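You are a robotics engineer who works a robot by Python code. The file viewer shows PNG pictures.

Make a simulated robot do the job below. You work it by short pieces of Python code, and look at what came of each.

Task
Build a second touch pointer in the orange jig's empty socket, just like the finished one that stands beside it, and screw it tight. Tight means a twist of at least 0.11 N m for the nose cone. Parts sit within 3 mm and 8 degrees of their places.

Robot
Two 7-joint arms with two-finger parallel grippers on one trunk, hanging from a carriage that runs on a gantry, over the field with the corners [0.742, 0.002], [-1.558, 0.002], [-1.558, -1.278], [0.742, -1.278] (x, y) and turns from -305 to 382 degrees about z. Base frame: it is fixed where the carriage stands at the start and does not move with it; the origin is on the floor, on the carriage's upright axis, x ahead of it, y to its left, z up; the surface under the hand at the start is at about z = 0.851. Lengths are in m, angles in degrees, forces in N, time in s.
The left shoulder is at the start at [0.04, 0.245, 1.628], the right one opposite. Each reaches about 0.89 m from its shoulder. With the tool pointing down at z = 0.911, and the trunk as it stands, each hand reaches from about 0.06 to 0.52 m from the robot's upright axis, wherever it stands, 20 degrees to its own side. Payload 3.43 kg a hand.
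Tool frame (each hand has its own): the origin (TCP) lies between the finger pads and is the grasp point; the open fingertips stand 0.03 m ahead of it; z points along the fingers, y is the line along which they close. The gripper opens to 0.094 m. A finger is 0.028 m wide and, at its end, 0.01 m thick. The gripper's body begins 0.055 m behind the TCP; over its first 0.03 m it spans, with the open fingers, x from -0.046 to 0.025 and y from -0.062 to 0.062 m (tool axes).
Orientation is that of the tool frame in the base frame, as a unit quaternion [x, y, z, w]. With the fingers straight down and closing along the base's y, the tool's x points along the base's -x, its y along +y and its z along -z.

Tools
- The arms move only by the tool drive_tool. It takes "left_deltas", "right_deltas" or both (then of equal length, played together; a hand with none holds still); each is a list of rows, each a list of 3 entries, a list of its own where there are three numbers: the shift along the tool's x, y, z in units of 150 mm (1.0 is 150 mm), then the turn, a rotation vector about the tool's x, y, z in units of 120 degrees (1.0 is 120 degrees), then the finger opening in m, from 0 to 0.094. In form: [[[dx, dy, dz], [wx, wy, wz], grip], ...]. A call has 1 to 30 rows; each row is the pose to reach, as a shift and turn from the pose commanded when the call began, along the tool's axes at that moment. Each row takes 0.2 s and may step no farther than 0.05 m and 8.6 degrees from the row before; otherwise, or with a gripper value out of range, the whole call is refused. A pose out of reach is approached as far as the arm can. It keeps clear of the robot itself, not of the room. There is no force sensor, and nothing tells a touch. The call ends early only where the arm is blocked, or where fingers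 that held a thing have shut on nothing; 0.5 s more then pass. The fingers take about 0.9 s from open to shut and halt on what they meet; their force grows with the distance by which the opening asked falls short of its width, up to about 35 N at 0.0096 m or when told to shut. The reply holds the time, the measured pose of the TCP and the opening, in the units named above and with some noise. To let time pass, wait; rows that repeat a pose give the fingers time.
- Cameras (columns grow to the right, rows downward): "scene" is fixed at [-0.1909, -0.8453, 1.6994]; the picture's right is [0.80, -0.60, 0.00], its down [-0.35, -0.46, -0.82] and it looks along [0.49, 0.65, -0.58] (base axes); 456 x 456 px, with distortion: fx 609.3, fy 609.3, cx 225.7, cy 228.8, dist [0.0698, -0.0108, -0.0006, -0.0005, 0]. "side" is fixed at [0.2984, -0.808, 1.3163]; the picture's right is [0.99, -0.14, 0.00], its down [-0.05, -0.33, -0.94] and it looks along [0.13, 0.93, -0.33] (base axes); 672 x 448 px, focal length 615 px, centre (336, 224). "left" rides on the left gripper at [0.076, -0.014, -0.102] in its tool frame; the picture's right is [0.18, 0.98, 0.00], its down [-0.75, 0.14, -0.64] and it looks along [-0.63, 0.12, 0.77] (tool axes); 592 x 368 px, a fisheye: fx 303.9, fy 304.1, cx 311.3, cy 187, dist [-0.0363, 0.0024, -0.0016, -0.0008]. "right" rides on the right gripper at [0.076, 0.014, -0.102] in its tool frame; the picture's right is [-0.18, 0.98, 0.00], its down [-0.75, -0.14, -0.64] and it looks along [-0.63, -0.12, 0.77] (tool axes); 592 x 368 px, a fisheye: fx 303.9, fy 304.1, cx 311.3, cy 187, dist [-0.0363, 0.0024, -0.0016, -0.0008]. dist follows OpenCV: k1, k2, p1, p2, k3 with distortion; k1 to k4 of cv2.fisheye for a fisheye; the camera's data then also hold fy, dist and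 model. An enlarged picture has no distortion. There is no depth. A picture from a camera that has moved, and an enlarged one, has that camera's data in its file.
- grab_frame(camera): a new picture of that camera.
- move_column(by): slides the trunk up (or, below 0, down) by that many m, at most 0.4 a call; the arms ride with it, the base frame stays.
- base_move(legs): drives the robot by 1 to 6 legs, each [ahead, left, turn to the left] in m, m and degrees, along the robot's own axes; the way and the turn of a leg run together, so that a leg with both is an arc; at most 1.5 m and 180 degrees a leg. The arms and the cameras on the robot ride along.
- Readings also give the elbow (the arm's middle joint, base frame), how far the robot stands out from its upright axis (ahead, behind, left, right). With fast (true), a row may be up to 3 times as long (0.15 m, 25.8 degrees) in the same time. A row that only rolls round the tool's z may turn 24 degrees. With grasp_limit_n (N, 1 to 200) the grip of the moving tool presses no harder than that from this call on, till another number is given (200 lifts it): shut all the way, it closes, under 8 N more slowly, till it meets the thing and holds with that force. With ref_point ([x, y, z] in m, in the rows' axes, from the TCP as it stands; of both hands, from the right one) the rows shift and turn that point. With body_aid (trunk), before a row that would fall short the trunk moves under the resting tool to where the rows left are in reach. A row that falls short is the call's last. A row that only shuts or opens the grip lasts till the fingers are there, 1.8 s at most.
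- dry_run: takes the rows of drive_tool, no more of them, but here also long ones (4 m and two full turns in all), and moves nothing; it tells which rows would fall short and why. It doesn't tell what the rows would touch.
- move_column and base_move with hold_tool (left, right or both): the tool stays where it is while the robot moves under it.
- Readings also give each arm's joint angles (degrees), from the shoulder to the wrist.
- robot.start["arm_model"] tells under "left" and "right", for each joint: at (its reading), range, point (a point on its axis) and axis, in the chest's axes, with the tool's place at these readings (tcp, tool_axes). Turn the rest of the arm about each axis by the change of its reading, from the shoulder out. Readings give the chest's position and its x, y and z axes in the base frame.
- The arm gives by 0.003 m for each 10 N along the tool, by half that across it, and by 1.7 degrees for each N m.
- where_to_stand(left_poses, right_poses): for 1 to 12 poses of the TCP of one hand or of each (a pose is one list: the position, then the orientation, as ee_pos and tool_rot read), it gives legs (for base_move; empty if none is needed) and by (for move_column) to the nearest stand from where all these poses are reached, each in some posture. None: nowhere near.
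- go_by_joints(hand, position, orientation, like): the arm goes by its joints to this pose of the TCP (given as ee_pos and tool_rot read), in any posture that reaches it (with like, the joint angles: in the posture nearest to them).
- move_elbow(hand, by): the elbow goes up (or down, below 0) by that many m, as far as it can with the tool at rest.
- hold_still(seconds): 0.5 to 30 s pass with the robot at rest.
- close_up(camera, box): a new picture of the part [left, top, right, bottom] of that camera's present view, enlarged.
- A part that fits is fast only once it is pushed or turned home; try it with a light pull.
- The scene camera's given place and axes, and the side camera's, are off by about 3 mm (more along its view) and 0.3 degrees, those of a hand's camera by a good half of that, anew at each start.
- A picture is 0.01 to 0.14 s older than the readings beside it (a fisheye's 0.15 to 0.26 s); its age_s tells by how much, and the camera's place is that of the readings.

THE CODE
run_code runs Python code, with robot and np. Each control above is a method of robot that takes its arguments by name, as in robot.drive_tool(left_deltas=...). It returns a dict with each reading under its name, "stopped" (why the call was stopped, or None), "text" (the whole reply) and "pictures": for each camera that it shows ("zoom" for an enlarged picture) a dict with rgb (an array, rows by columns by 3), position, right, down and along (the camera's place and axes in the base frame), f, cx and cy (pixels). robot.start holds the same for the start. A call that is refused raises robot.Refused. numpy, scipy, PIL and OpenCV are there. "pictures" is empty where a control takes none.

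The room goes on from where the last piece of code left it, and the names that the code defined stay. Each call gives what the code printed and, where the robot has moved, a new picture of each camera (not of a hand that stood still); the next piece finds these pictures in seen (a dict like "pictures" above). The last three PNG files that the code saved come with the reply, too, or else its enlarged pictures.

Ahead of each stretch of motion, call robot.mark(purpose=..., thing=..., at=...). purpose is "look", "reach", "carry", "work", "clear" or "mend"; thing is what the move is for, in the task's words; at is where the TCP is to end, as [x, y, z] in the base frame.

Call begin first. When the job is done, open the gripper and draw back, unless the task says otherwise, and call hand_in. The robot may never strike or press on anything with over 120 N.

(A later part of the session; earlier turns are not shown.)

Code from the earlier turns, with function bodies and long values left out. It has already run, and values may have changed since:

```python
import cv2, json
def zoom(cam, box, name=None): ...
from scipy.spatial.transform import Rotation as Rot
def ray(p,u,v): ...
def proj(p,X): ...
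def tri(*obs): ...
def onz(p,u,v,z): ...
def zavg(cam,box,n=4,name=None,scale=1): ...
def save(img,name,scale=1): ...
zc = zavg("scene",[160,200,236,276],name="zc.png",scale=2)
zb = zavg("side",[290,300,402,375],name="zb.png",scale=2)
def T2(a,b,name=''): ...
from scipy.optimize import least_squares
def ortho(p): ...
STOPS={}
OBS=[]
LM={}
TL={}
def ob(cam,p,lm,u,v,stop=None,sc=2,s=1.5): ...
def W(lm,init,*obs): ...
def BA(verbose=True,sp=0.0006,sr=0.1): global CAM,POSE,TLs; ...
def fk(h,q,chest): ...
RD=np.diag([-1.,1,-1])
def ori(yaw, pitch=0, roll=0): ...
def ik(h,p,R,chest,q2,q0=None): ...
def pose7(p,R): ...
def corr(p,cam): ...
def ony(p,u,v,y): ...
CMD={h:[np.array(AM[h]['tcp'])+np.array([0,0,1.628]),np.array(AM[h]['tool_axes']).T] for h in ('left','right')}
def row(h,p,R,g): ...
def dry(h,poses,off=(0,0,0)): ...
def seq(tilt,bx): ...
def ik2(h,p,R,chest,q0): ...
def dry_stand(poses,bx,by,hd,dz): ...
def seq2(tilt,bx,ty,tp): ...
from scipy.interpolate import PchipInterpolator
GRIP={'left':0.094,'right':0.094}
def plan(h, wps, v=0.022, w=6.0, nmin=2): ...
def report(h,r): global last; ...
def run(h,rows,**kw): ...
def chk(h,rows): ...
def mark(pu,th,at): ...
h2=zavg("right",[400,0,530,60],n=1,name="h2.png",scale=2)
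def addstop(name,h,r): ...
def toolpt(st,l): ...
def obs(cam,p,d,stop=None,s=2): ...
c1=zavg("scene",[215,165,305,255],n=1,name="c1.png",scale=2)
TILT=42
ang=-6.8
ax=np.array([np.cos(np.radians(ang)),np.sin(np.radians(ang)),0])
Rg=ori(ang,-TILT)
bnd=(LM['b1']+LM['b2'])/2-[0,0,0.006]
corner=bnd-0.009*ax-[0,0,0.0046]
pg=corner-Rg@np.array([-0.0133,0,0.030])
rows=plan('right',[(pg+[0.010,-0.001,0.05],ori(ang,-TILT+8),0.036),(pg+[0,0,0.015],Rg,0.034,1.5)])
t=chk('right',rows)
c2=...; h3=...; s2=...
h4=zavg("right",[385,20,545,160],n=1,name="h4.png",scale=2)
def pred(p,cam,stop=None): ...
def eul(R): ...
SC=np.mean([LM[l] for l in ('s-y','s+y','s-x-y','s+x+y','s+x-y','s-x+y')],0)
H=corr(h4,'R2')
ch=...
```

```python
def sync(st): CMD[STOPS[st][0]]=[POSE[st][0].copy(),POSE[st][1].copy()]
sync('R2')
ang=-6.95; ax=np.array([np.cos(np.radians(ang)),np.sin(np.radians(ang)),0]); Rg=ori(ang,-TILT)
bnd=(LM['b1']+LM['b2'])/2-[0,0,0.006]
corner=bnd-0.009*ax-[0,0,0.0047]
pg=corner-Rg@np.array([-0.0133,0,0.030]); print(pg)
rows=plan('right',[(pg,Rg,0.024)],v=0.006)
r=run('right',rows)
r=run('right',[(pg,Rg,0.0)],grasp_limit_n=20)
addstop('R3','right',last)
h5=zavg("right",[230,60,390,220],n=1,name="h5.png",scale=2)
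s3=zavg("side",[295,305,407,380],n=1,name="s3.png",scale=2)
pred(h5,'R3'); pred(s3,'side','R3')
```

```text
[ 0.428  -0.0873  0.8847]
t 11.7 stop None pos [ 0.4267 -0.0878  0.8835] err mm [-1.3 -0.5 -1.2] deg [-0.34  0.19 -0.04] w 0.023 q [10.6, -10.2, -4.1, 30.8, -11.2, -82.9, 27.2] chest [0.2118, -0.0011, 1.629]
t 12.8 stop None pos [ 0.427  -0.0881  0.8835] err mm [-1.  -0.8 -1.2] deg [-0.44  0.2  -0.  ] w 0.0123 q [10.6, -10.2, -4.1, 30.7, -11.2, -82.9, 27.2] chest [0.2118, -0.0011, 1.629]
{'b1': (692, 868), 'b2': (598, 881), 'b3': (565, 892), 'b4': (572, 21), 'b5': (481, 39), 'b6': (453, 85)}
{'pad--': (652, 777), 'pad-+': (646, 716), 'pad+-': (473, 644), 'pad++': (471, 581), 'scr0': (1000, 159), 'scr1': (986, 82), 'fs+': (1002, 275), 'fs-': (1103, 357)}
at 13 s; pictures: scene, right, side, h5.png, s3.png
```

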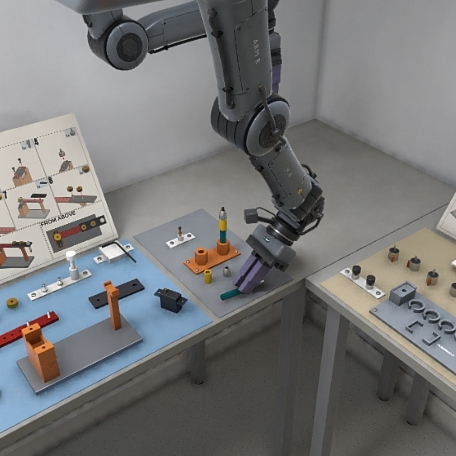

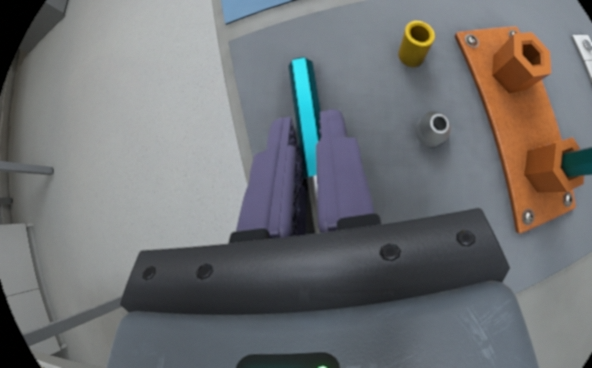

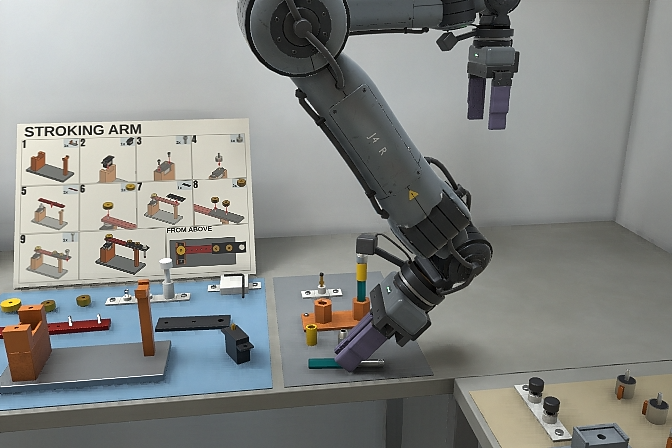

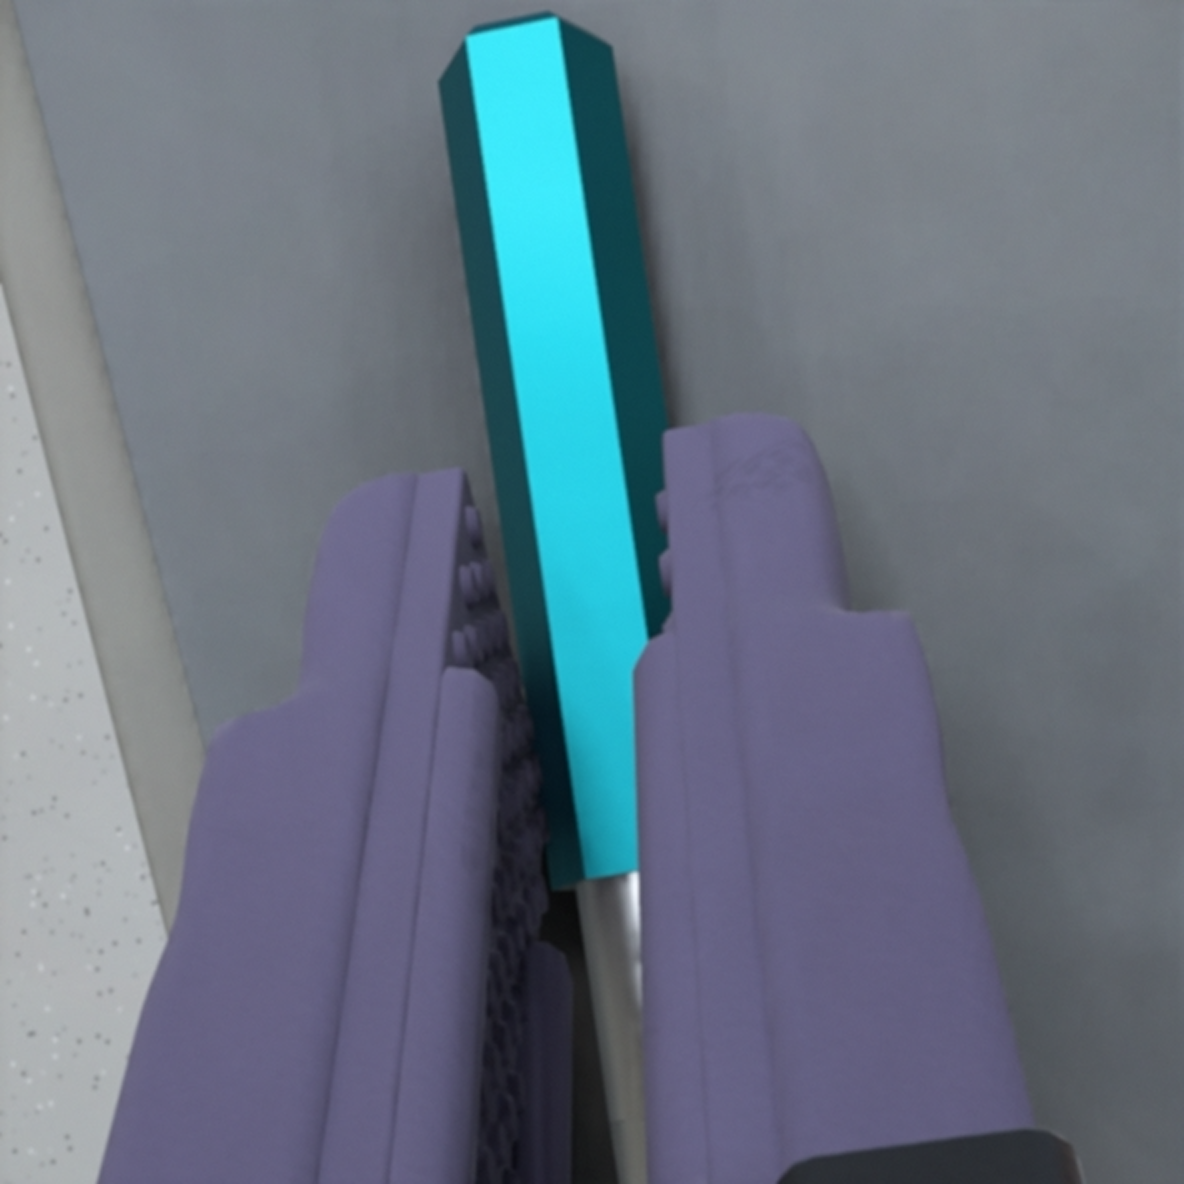

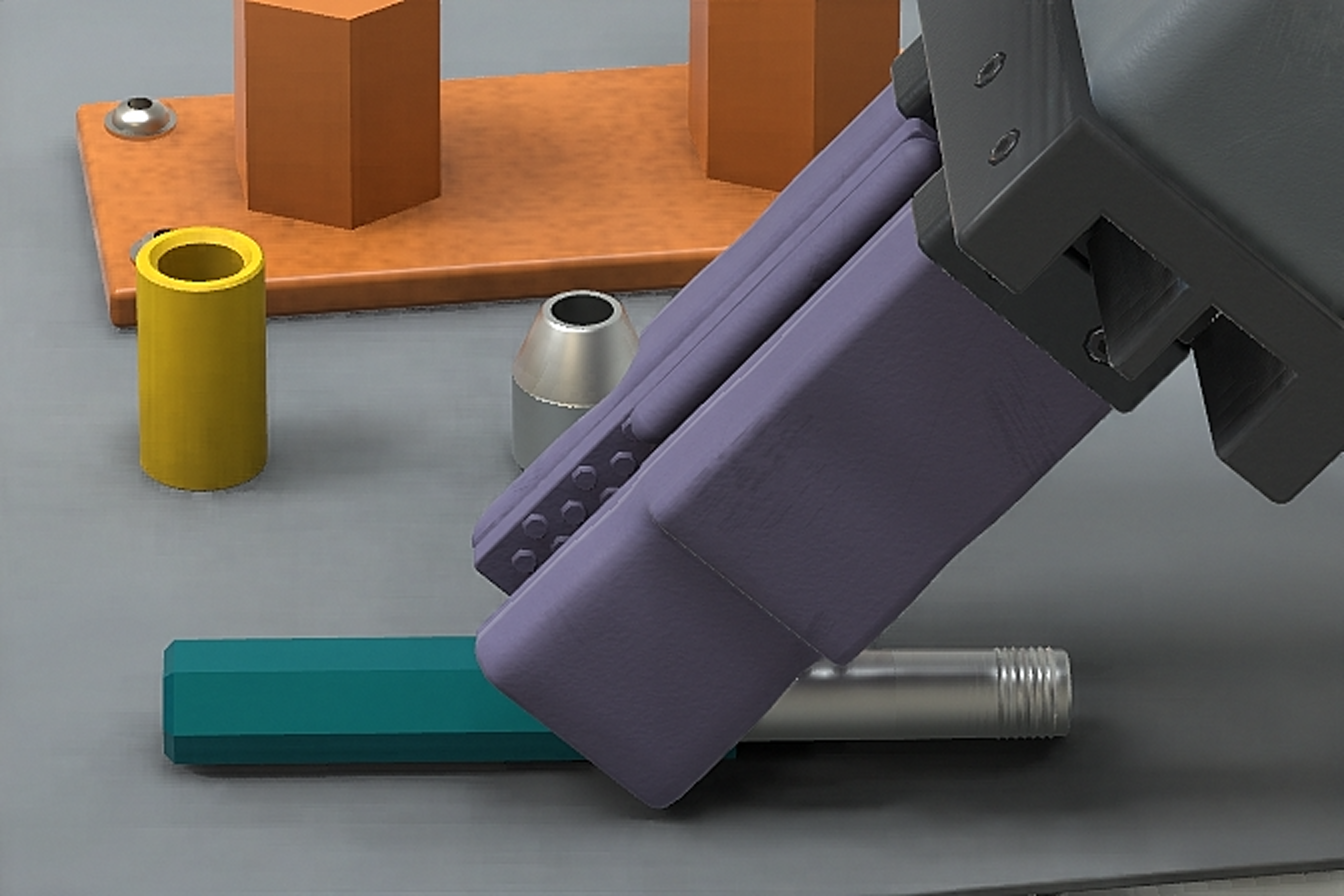

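```python
obs('R3',h5,{'b2':(585,879),'b3':(551,890),'b4':(557,16),'b5':(466,36),'b6':(438,82)},s=3)
obs('side',s3,{'scr0':(1003,146),'scr1':(990,69),'pad++':(475,568)},'R3',1.5)
BA(verbose=False,sp=0.001,sr=0.2); print(POSE['R3'][0],eul(POSE['R3'][1]))
sync('R3')
p3,R3=POSE['R3']
bot=(LM['b4']+LM['b5'])/2-[0,0,0.006]-0.0012*ax
Bt=R3.T@(bot-p3); At=R3.T@ax; Gt=Bt+0.056*At; print(Bt,At,Gt)
def at(pt,X,R): return np.asarray(X)-R@pt
pit=90+eul(R3)[1]; Rp=ori(0.4,pit); print(Rp@At)
wps=[]
for G,R in (([0.418,-0.086,0.882],ori(ang,-39)),([0.410,-0.068,0.945],ori(-4,5)),([0.399,0.0,0.963],ori(0,42))): wps.append((at(Gt,G,R),R))
wps.append((at(Bt,SC+[0,0,0.007],Rp),Rp,None,1.3))
rows=plan('right',wps,w=6.2)
t=chk('right',rows); print(len(rows),t)
if 'every row' in t:
    mark('carry','barrel into the empty socket of the orange jig',at(Bt,SC-[0,0,0.03],Rp))
    r=run('right',rows); addstop('R4','right',last)
    h6=zavg("right",[220,0,380,160],n=1,name="h6.png",scale=2)
    s4=zavg("side",[265,232,395,319],n=1,name="s4.png",scale=2)
    c4=zavg("scene",[160,190,240,270],n=1,name="c4.png",scale=2)
    pred(h6,'R4'); pred(s4,'side','R4'); pred(c4,'scene','R4')
```

```text
[ 0.4275 -0.0874  0.8842] [ -7.386  -42.0486  -0.6546]
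[0.031  0.     0.0633] [-0.7426 -0.     -0.6698] [-0.0105  0.      0.0258]
[-0. -0.  1.]
23 every row is in reach
t 17.9 stop None pos [0.3711 0.04   0.959 ] err mm [ 0.4 -1.6 -1.8] deg [ 0.43 -0.1   0.04] w 0.0123 q [-2.9, -2.5, -105.2, 51.7, 73.6, -38.9, 47.2] chest [0.2118, -0.0012, 1.6286]
{'pl+-': (497, 642), 'sc+-': (543, 634), 'sc++': (806, 581), 'cone': (22, 575), 's-y': (447, 525), 's-x-y': (492, 437), 's+x-y': (552, 571), 'tan2': (272, 1171), 's+y': (771, 453), 'sc--': (277, 47), 's-x+y': (666, 400), 's+x+y': (700, 546), 'sb-y': (404, 204), 'sb+x-y': (512, 268), 'sb-x-y': (441, 91), 'f-y': (564, 762), 'f-x-y': (605, 713)}
{'pad--': (636, 365), 'pad-+': (628, 329), 'pad+-': (519, 500), 'pad++': (509, 461), 'fs+': (138, 198), 'fs-': (208, 120)}
{'pad--': (505, 448), 'pad-+': (466, 414), 'pad+-': (432, 568), 'pad++': (391, 533), 'scr0': (167, 565), 'scr1': (112, 517), 'fs+': (222, 462), 'fs-': (267, 391)}
at 18 s; pictures: scene, right, side, h6.png, s4.png, c4.png
```

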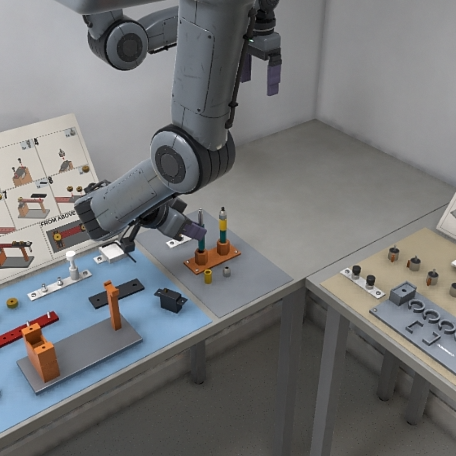

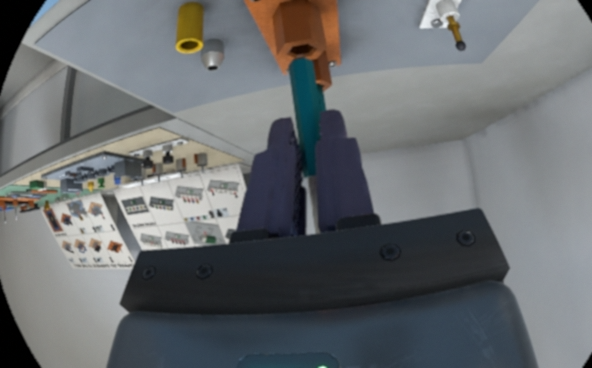

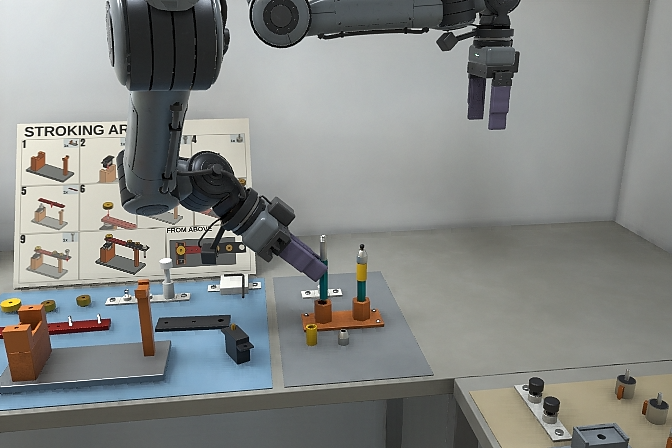

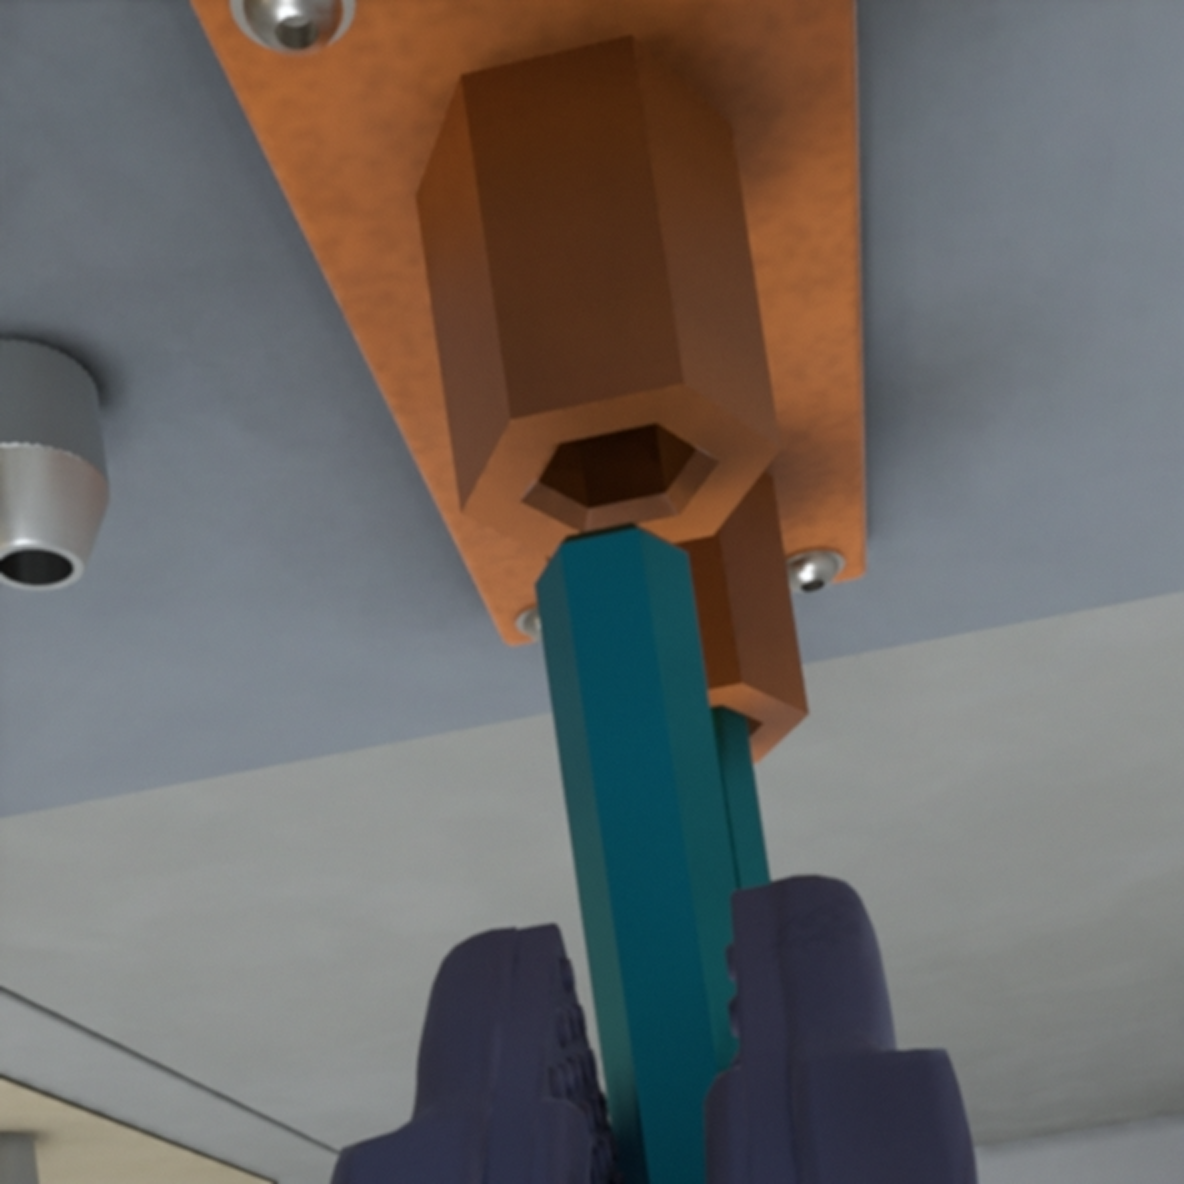

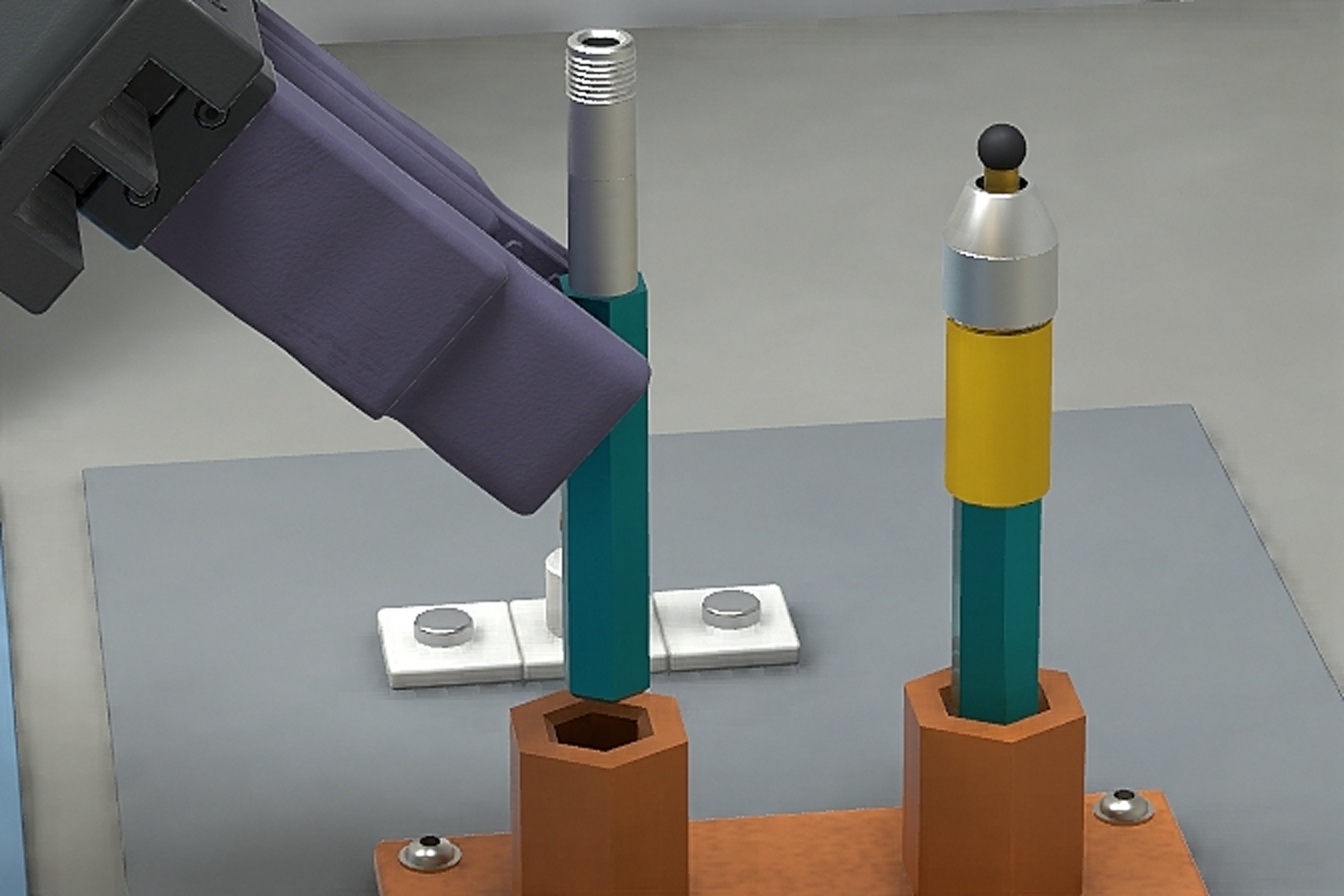

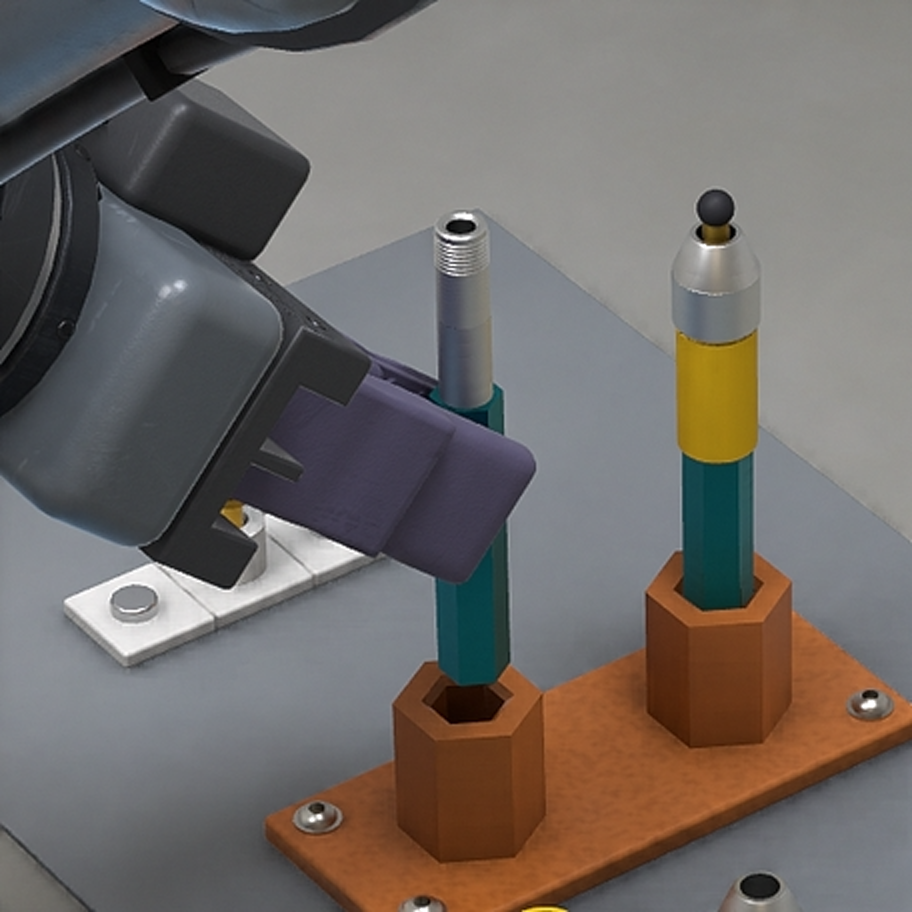

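```python
W('sb-x+y',[.3845,.049,.8588],('scene',zc,419,750))
obs('R4',h6,{'sc--':(295,32),'sc++':(812,584),'cone':(35,567),'s-y':(461,512),'s-x-y':(511,418),'s-x+y':(681,384),'s+y':(780,443),'sb-y':(417,195),'sb-x-y':(463,75),'sb-x+y':(633,37)})
obs('side',s4,{'fs+':(141,190),'fs-':(211,112)},'R4',1.5)
obs('side',s4,{'s-y':(611,768),'s-x-y':(522,752),'s+x-y':(688,742),'s-x+y':(511,709),'sc-+':(429,841),'sc++':(1124,795),'ballF':(1002,148)},s=1.5)
BA(verbose=['s-y','s+y'],sp=0.001,sr=0.2); print(POSE['R4'][0],eul(POSE['R4'][1]))
def sockc(): return np.mean([LM[l] for l in ('s-y','s+y','s-x-y','s+x+y','s+x-y','s-x+y')],0)
SC=sockc(); print('SC',SC)
def hx(a,z,r=0.0069): return np.array([r*np.cos(np.radians(a)),r*np.sin(np.radians(a)),z])
def fitbar(O,x0):
    def f(x):
        R=Rot.from_rotvec(x[3:6]).as_matrix(); r=[]
        for p,(a,lv),u,v in O:
            X=np.array([0,0,x[7]]) if a is None else hx(a,0 if lv==0 else x[6])
            r+=list(2*proj(p,x[:3]+R@X)-[u,v])
        return np.array(r)
    s=least_squares(f,list(x0)+[0,0,0,0.0635,0.1],x_scale=[.001]*3+[.01]*3+[.001]*2); print(s.fun.round(1)); print(s.x[:3],np.degrees(s.x[3:6]),s.x[6:]); return s.x
H=corr(h6,'R4');A=corr(s4,'side');C=corr(c4,'scene')
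xb=fitbar([(H,(270,0),537,587),(H,(210,0),562,545),(H,(150,0),638,530),(H,(90,0),689,554),(A,(210,0),569,692),(A,(330,0),649,687),(A,(270,1),610,299),(A,(330,1),646,288),(A,(None,2),601,39),
  (C,(None,2),461,223),(C,(270,1),489,413),(C,(330,1),503,392),(C,(210,0),458,682),(C,(270,0),496,680),(C,(330,0),510,659),(C,(150,0),439,665)],SC+[0,0,.008])
print((xb[:3]-SC)*1000)
print('jig yaw',np.degrees(np.arctan2(*(LM['sc+-']+LM['sc++']-LM['sc--']-LM['sc-+'])[1::-1])))
```

```text
side [ 1.9  4.8 -3.8] [ 0.13 -0.05  0.08]
scene [ 1.7  3.9 -1.1] [ 0.05 -0.28  0.07]
left [-3.2 -0.6  2.3] [ 0.01 -0.19  0.06]
right [ 1.1  0.2 -0.7] [0.19 0.15 0.2 ]
L0 [-1.5 -0.8 -1. ] [-0.   -0.03  0.29]
R0 [-0.4  0.6 -0.3] [ 0.03 -0.01  0.08]
R1 [0.2 0.3 0.5] [-0.07 -0.1   0.14]
R2 [ 0.6 -0.7 -0.2] [-0.13 -0.02 -0.13]
R3 [0.6 1.  0.4] [ 0.01 -0.13  0.03]
R4 [ 0.  -0.9  1. ] [-0.03  0.44 -0.11]
s-y [0.3969 0.0273 0.8878] [0.5 0.6 0.6]
s+y [0.3967 0.0564 0.8876] [0.6 0.6 0.6]
  big ('R0', 'pad--', 'R0') [-0.  -2.7]
  big ('side', 'pad++', 'R2') [-0.6 -3.4]
rms 0.577015321726996
[0.3711 0.0391 0.96  ] [ 0.1351 47.6146  0.5482]
SC [0.3968 0.0417 0.8878]
[ 2.9  2.2  0.4  4.7  2.8  1.9  2.2  1.4 -1.7  3.  -1.9  1.5 -0.5  2.   0.3  1.  -0.6 -0.7  0.2  1.  -0.2 -2.7 -0.1 -1.7  2.   6.6 -0.   5.  -0.3
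  5.5 -1.   6.7]
[0.3974 0.0402 0.8957] [0.0555 0.2395 2.8243] [0.0638 0.1016]
[ 0.5878 -1.5847  7.8734]
jig yaw 0.13289794133671362
at 18 s; pictures: none, as the robot has not moved
```

```python
def crop(p,X,half,k,pts=(),lines=()):
    # crop round the 3D point X, enlarged k times, with marks; returns image and origin
    c=proj(p,X); o=np.round(c-half).astype(int)
    M=np.array([[k,0,-o[0]*k+(k-1)/2],[0,k,-o[1]*k+(k-1)/2]],float)
    im=cv2.warpAffine(p['rgb'],M,(2*half*k,2*half*k),flags=cv2.INTER_CUBIC)
    im=(255*(im/255.)**0.75).astype(np.uint8)
    for P in pts:
        u=((proj(p,P)-o)*k-0.5); cv2.circle(im,tuple(int(x) for x in (u*16).round()),40,(255,0,0),-1,cv2.LINE_AA,4)
    for L in lines:
        u=((proj(p,np.array(L))-o)*k-0.5); cv2.polylines(im,[(u*16).round().astype(np.int32)],True,(255,0,255),1,cv2.LINE_AA,4)
    return im,o
s4b=corr(zavg("side",[270,255,382,330],n=1),'side'); c4b=corr(zavg("scene",[165,210,241,286],n=1),'scene')
Rb=Rot.from_rotvec(xb[3:6]).as_matrix()
pts=[xb[:3]+Rb@hx(a,0) for a in range(30,360,60)]+[LM[l] for l in ('s-y','s+y','s-x-y','s+x+y','s+x-y','s-x+y')]
i1,o1=crop(s4b,SC+[0,0,.005],60,7,pts); i2,o2=crop(c4b,SC+[0,0,.005],60,7,pts); i3,o3=crop(H,SC+[0,0,.005],105,4,pts)
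save(np.hstack([i1,i2]),'a.png'); save(i3,'b.png')
```

```text
at 18 s; pictures: a.png, b.png
```

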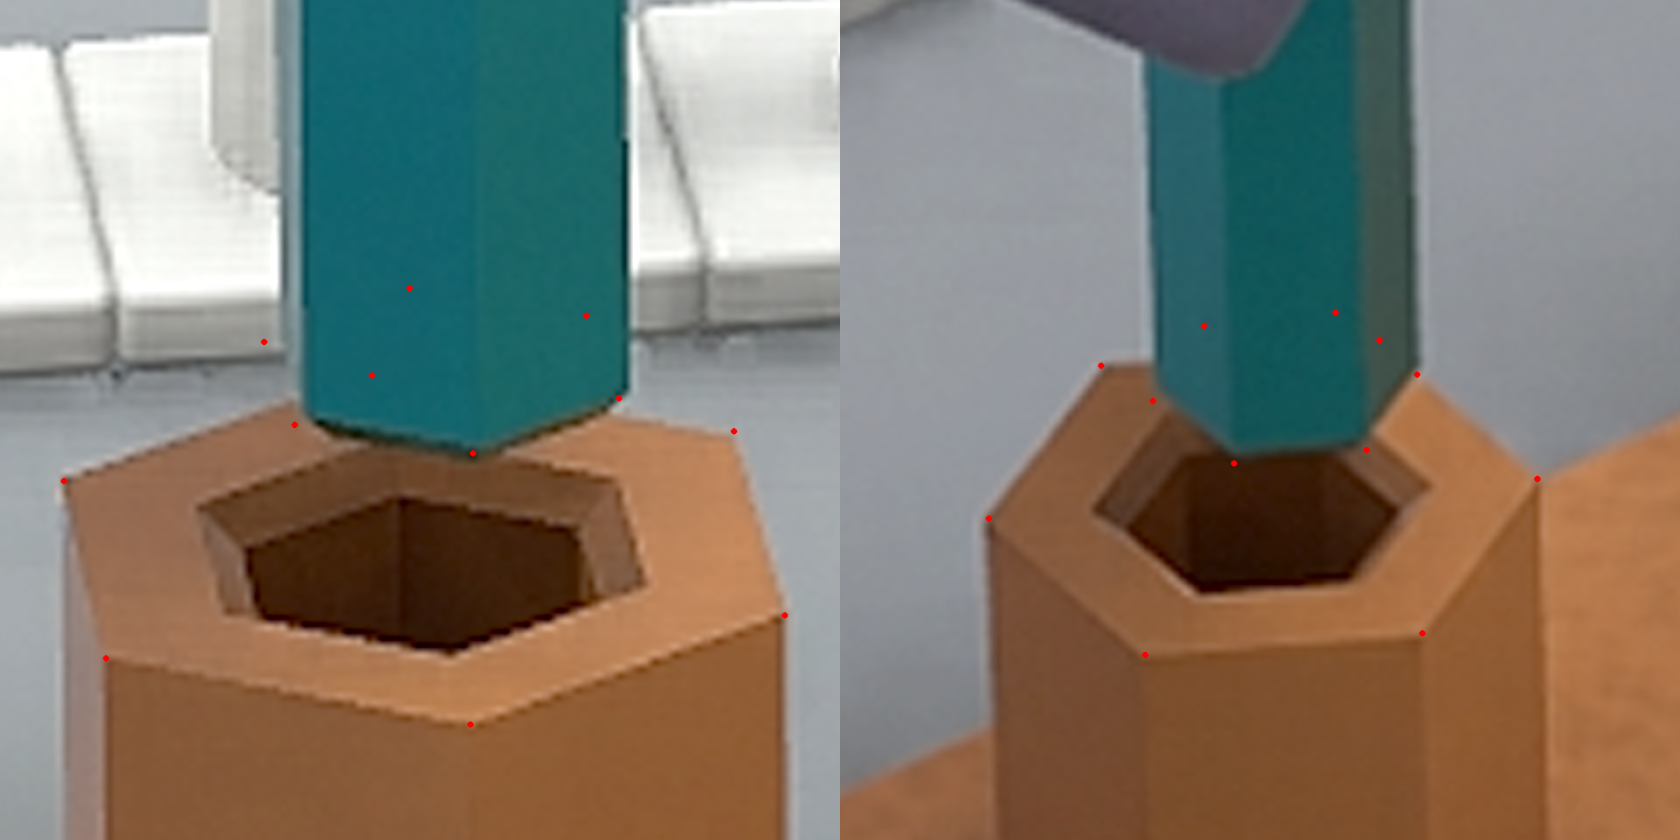

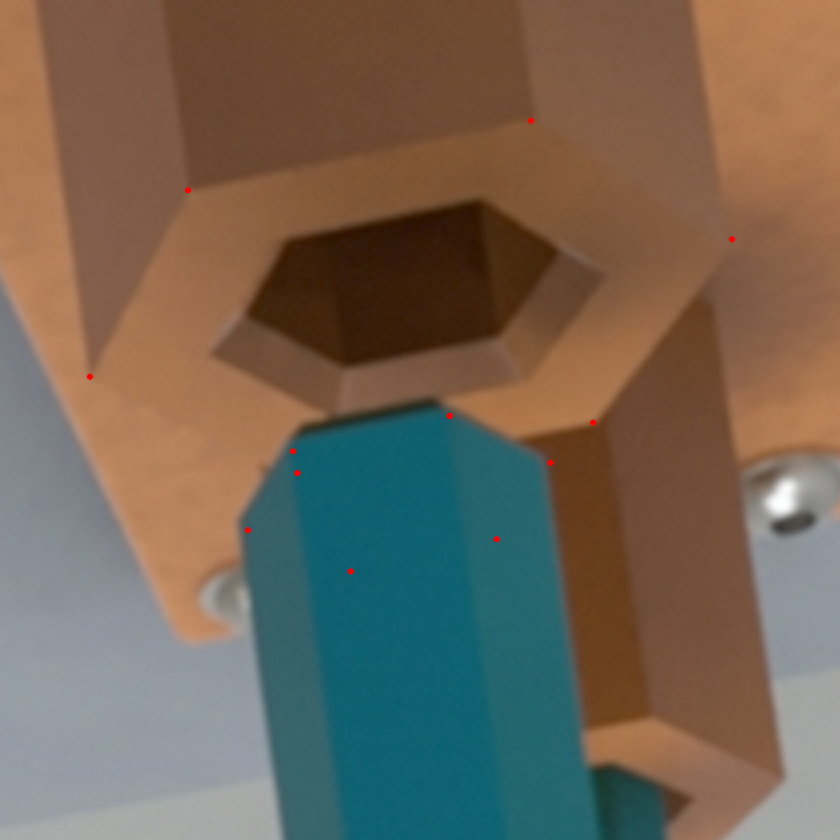

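```python
h6b=zavg("right",[220,0,380,160],n=1)
print(h6['age_s'],h6b['age_s'],h6['position'],h6b['position'])
def shift(a,b,box):
    l,t,r_,b_=box; g=lambda p:cv2.cvtColor(p['rgb'][t:b_,l:r_],cv2.COLOR_RGB2GRAY).astype(np.float32)
    M=np.eye(2,3,dtype=np.float32); cc,M=cv2.findTransformECC(g(a),g(b),M,cv2.MOTION_TRANSLATION); return M[:,2]
print(shift(h6,h6b,(220,170,400,250)),shift(h6,h6b,(260,280,340,420)))
s4c=zavg("side",[265,232,395,319],n=1); print(shift(s4,s4c,(270,5,335,100)),shift(s4,s4c,(460,50,540,200)))
def U(o,k,u,v): return 2*(o[0]+u/k),2*(o[1]+v/k)
O=[(s4b,(210,0))+U(o1,7,303,411),(s4b,(270,0))+U(o1,7,478,443),(s4b,(330,0))+U(o1,7,629,392),(c4b,(210,0))+U(o2,7,1231-840,453),(c4b,(270,0))+U(o2,7,1365-840,441),(c4b,(330,0))+U(o2,7,1421-840,367),(c4b,(150,0))+U(o2,7,1156-840,386),
 (A,(270,1),610,299),(A,(330,1),646,288),(A,(None,2),601,39),(C,(None,2),461,223),(C,(270,1),489,413),(C,(330,1),503,392)]
xb2=fitbar(O,SC+[0,0,.008]); print((xb2[:3]-SC)*1000)
OH=[(H,(270,0))+U(o3,4,239,521),(H,(210,0))+U(o3,4,292,440),(H,(150,0))+U(o3,4,447,409),(H,(90,0))+U(o3,4,547,459)]
xb=fitbar(O+OH,SC+[0,0,.008]); print((xb[:3]-SC)*1000)
```

```text
0.217 0.217 [0.245  0.0521 0.9703] [0.245  0.0521 0.9703]
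[ 0.0018 -0.0105] [-0.0049  0.0017]
[0.0074 0.003 ] [0.0017 0.0022]
[-0.2  0.3 -0.1  0.1 -0.2 -0.6  0.4 -0.3  0.2  0.3  0.  -0.  -0.1  0.3 -1.2  1.9  0.8  1.1 -0.4 -0.8  0.6  1.1 -0.8 -2.8  0.6 -1.6]
[0.3979 0.0406 0.8959] [ 0.3433 -0.038   0.4485] [0.0637 0.1014]
[ 1.0932 -1.1702  8.0914]
[-2.   4.7 -1.3  3.8 -2.4  2.8  1.   3.3  0.6  3.1 -0.7  2.8 -0.5  4.5 -0.6  2.   0.4  1.1 -0.6 -0.7  0.1  1.  -0.4 -2.8 -0.  -1.6  4.2  3.5  0.8
  4.4  1.8  2.4  1.6  1.2]
[0.3975 0.0402 0.8955] [0.015  0.2065 2.3418] [0.064  0.1017]
[ 0.6655 -1.5877  7.746 ]
at 18 s; pictures: 117_zoom.png, 118_zoom.png
```

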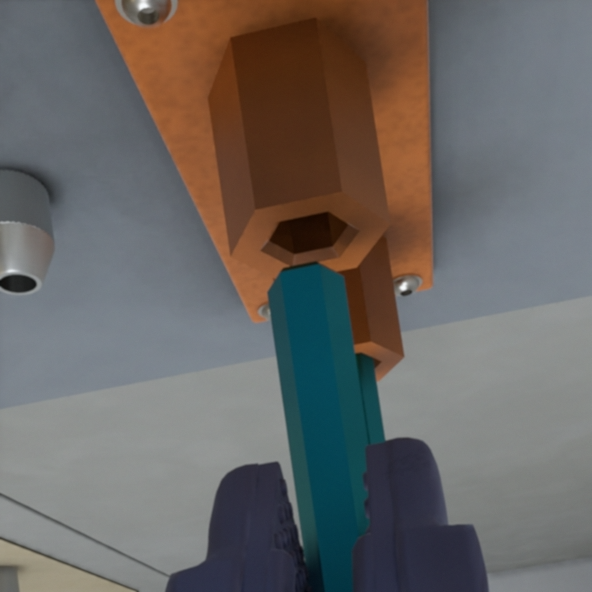

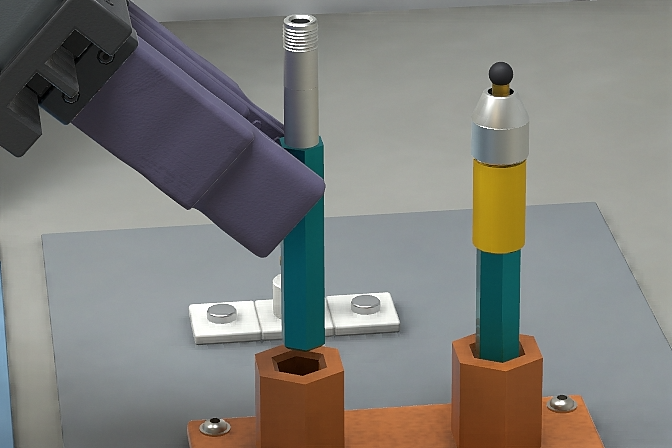

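```python
OBS[:]=[o for o in OBS if not (o[0]=='side' and o[2]=='R4')]
def plan(h,wps,v=0.022,w=6.0,nmin=2):
    p0,R0=CMD[h]; P=[p0]; V=[np.zeros(3)]; G=[GRIP[h]]; t=[0]; Rp=R0
    for wp in wps:
        p,R=np.asarray(wp[0],float),wp[1]; g=wp[2] if len(wp)>2 and wp[2] is not None else G[-1]
        k=wp[3] if len(wp)>3 else 1
        t.append(t[-1]+k*max(np.linalg.norm(p-P[-1])/v,np.degrees(Rot.from_matrix(Rp.T@R).magnitude())/w,0.3))
        P.append(p); V.append(Rot.from_matrix(R0.T@R).as_rotvec()); G.append(g); Rp=R
    f=PchipInterpolator(t,np.c_[P,V,G]); n=int(min(30,max(nmin,np.ceil(t[-1]*1.35)+1)))
    u=(np.arange(n-1)+0.5)/(n-1); sp=np.minimum(1,np.minimum(u/0.25+0.1,((1-u)/0.3)**1.3)); sp=np.append(sp,sp[-1]*0.1); s=np.cumsum(sp)/sp.sum()*t[-1]
    return [(x[:3],R0@Rot.from_rotvec(x[3:6]).as_matrix(),float(np.clip(x[6],0,0.094))) for x in f(np.minimum(s,t[-1]))]
def moved(h,c,d,rv=(0,0,0)):
    # commanded pose after turning by rv (deg, base axes) about the point c and shifting by d
    Q=Rot.from_rotvec(np.radians(rv)).as_matrix(); p,R=CMD[h]
    return c+Q@(p-c)+np.asarray(d),Q@R
rv=(-0.3,0,-0.3); dxy=np.array([-0.0011,0.0012,0])
wps=[moved('right',xb2[:3],dxy+[0,0,-0.004],rv)+(None,2),moved('right',xb2[:3],dxy+[0,0,-0.012],rv)+(None,1.5),moved('right',xb2[:3],dxy+[0,0,-0.024],rv)]
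rows=plan('right',wps,v=0.004); t=chk('right',rows+[moved('right',xb2[:3],dxy+[0,0,-0.04],rv)+(0,)]); print(len(rows),t)
def look(n='',zc_=None):
    global A,C
    A=corr(zavg("side",[270,240,382,315],n=1,name="A.png",scale=2),'side'); C=corr(zavg("scene",[165,195,241,271],n=1,name="C.png",scale=2),'scene')
if 'every row' in t:
    r=run('right',rows); look()
```

```text
13 every row is in reach
t 20.2 stop stopped in row 10 (right hand): the held thing left the tool; the commanded pose is now the measured one pos [0.37   0.0424 0.9409] err mm [ 0.4 -0.9  4.1] deg [ 0.09  0.15 -0.19] w 0.0 q [-3.4, -5.7, -105.5, 43.5, 70.0, -38.7, 53.3] chest [0.2119, -0.0011, 1.6289]
clock: 20.2
left_ee_pos: [0.716, 0.2454, 1.1487]
left_tool_rot: [-0.001, 1.0, 0.0, 0.0]
left_width: 0.0937
left_joint angles: [12.6, 0.5, -1.4, 87.9, 4.4, -100.4, -3.0]
left_elbow: [0.3559, 0.2496, 1.3035]
right_ee_pos: [0.37, 0.0424, 0.9409]
right_tool_rot: [0.0, 0.914, -0.002, 0.405]
right_width: 0.0
right_joint angles: [-3.4, -5.7, -105.5, 43.5, 70.0, -38.7, 53.3]
right_elbow: [0.2241, -0.1828, 1.2939]
right joints allow a turn about the tool's z of: [120.0, -270.0]
trunk travel left (down, up): [-0.781, 0.0]
robot x, y, heading: [0.2096, 0.001, -0.0]
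stands out: [0.551, 0.104, 0.308, 0.309]
chest position: [0.2119, -0.0011, 1.6289]
chest axes: [[1.0, 0.0, 0.0002], [0.0, 1.0, 0.0], [-0.0002, 0.0, 1.0]]
stopped in row 10 (right hand): the held thing left the tool; the commanded pose is now the measured one
at 20 s; pictures: scene, right, side, A.png, C.png
```

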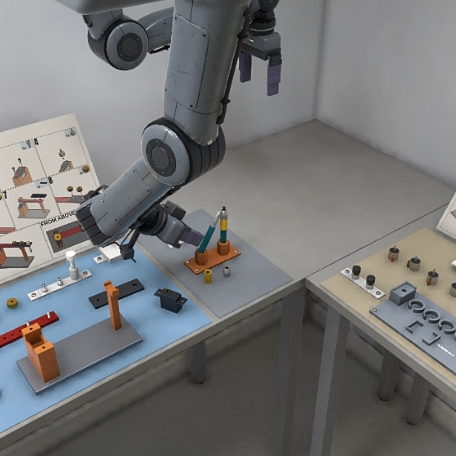

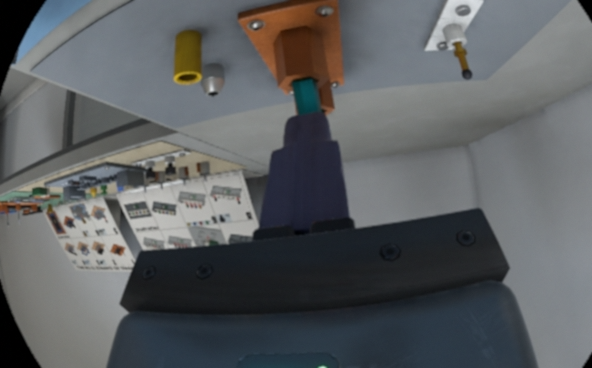

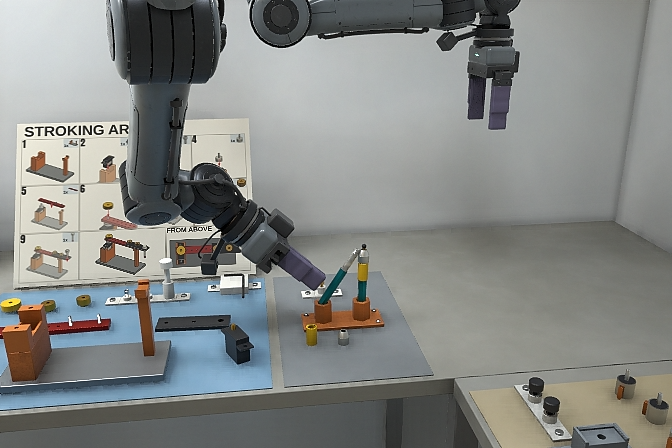

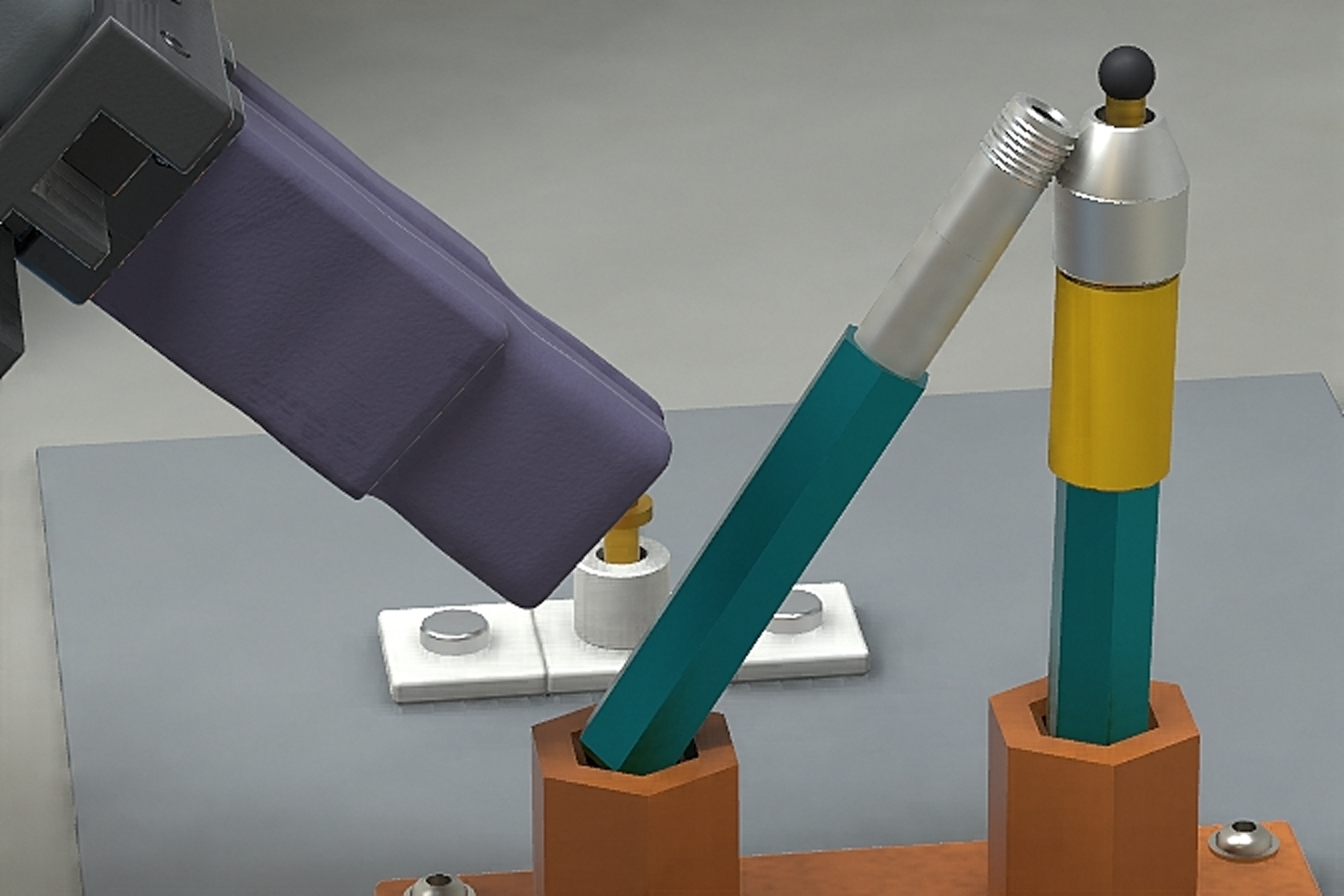

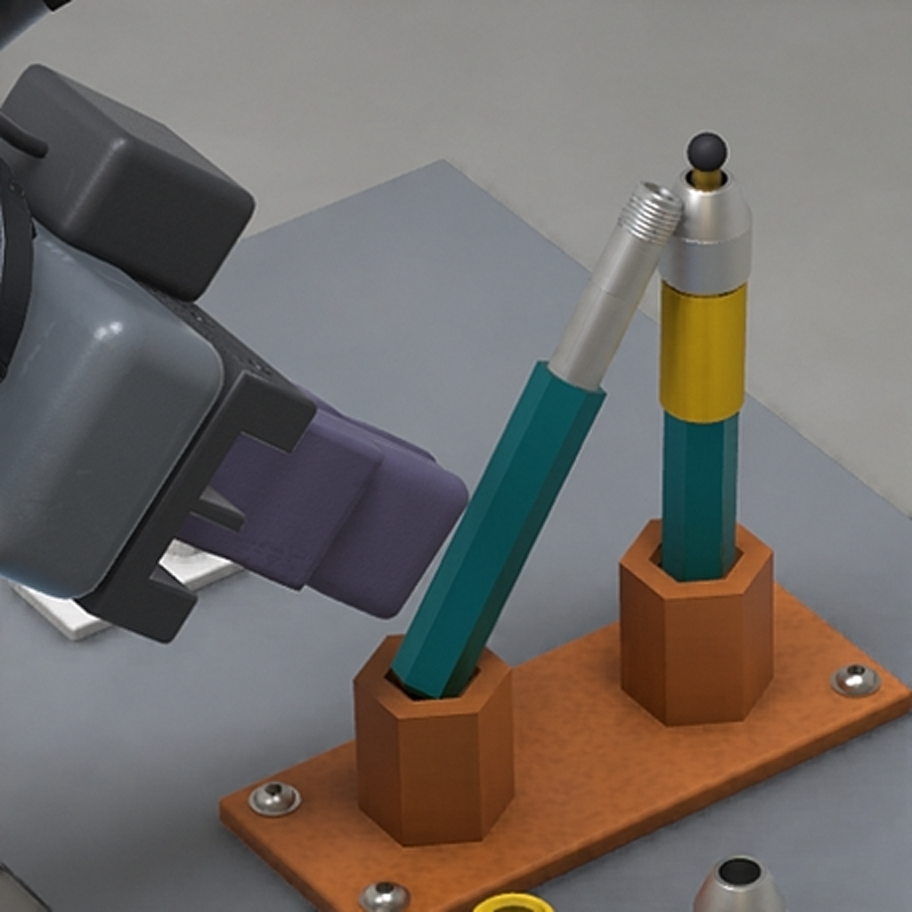

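```python
A_old,C_old=A,C
addstop('R5','right',last); sync('R5')
look()
print(shift(A_old,A,(470,40,530,130)),shift(C_old,C,(290,85,335,170)))
h7=zavg("right",[230,0,370,140],n=1,name="h7.png",scale=2); pred(h7,'R5')
print(tri((A,1127/2,73/2),(C,707/2,152/2)),LM['ballF'])
print(tri((A,1043/2,116/2),(C,659/2,195/2)))
```

```text
[0.0044 0.0042] [0.0104 0.0021]
{'pl+-': (505, 855), 'pl--': (104, 211), 'sc+-': (557, 852), 'sc++': (851, 799), 'sc-+': (780, 192), 's-y': (448, 805), 's-x-y': (502, 723), 's+x-y': (566, 842), 's+y': (809, 735), 'sc--': (263, 305), 's-x+y': (694, 688), 's+x+y': (732, 817), 'sb-y': (403, 445), 'sb+x-y': (524, 502), 'sb-x-y': (452, 333), 'f-y': (578, 1012), 'f-x-y': (624, 968), 'sb-x+y': (643, 291)}
(array([0.4597, 0.0419, 0.9767]), [np.float64(0.06), np.float64(0.06)]) [0.4565 0.042  0.9766]
(array([0.4492, 0.0422, 0.9714]), [np.float64(0.0), np.float64(0.0)])
at 20 s; pictures: A.png, C.png, h7.png
```

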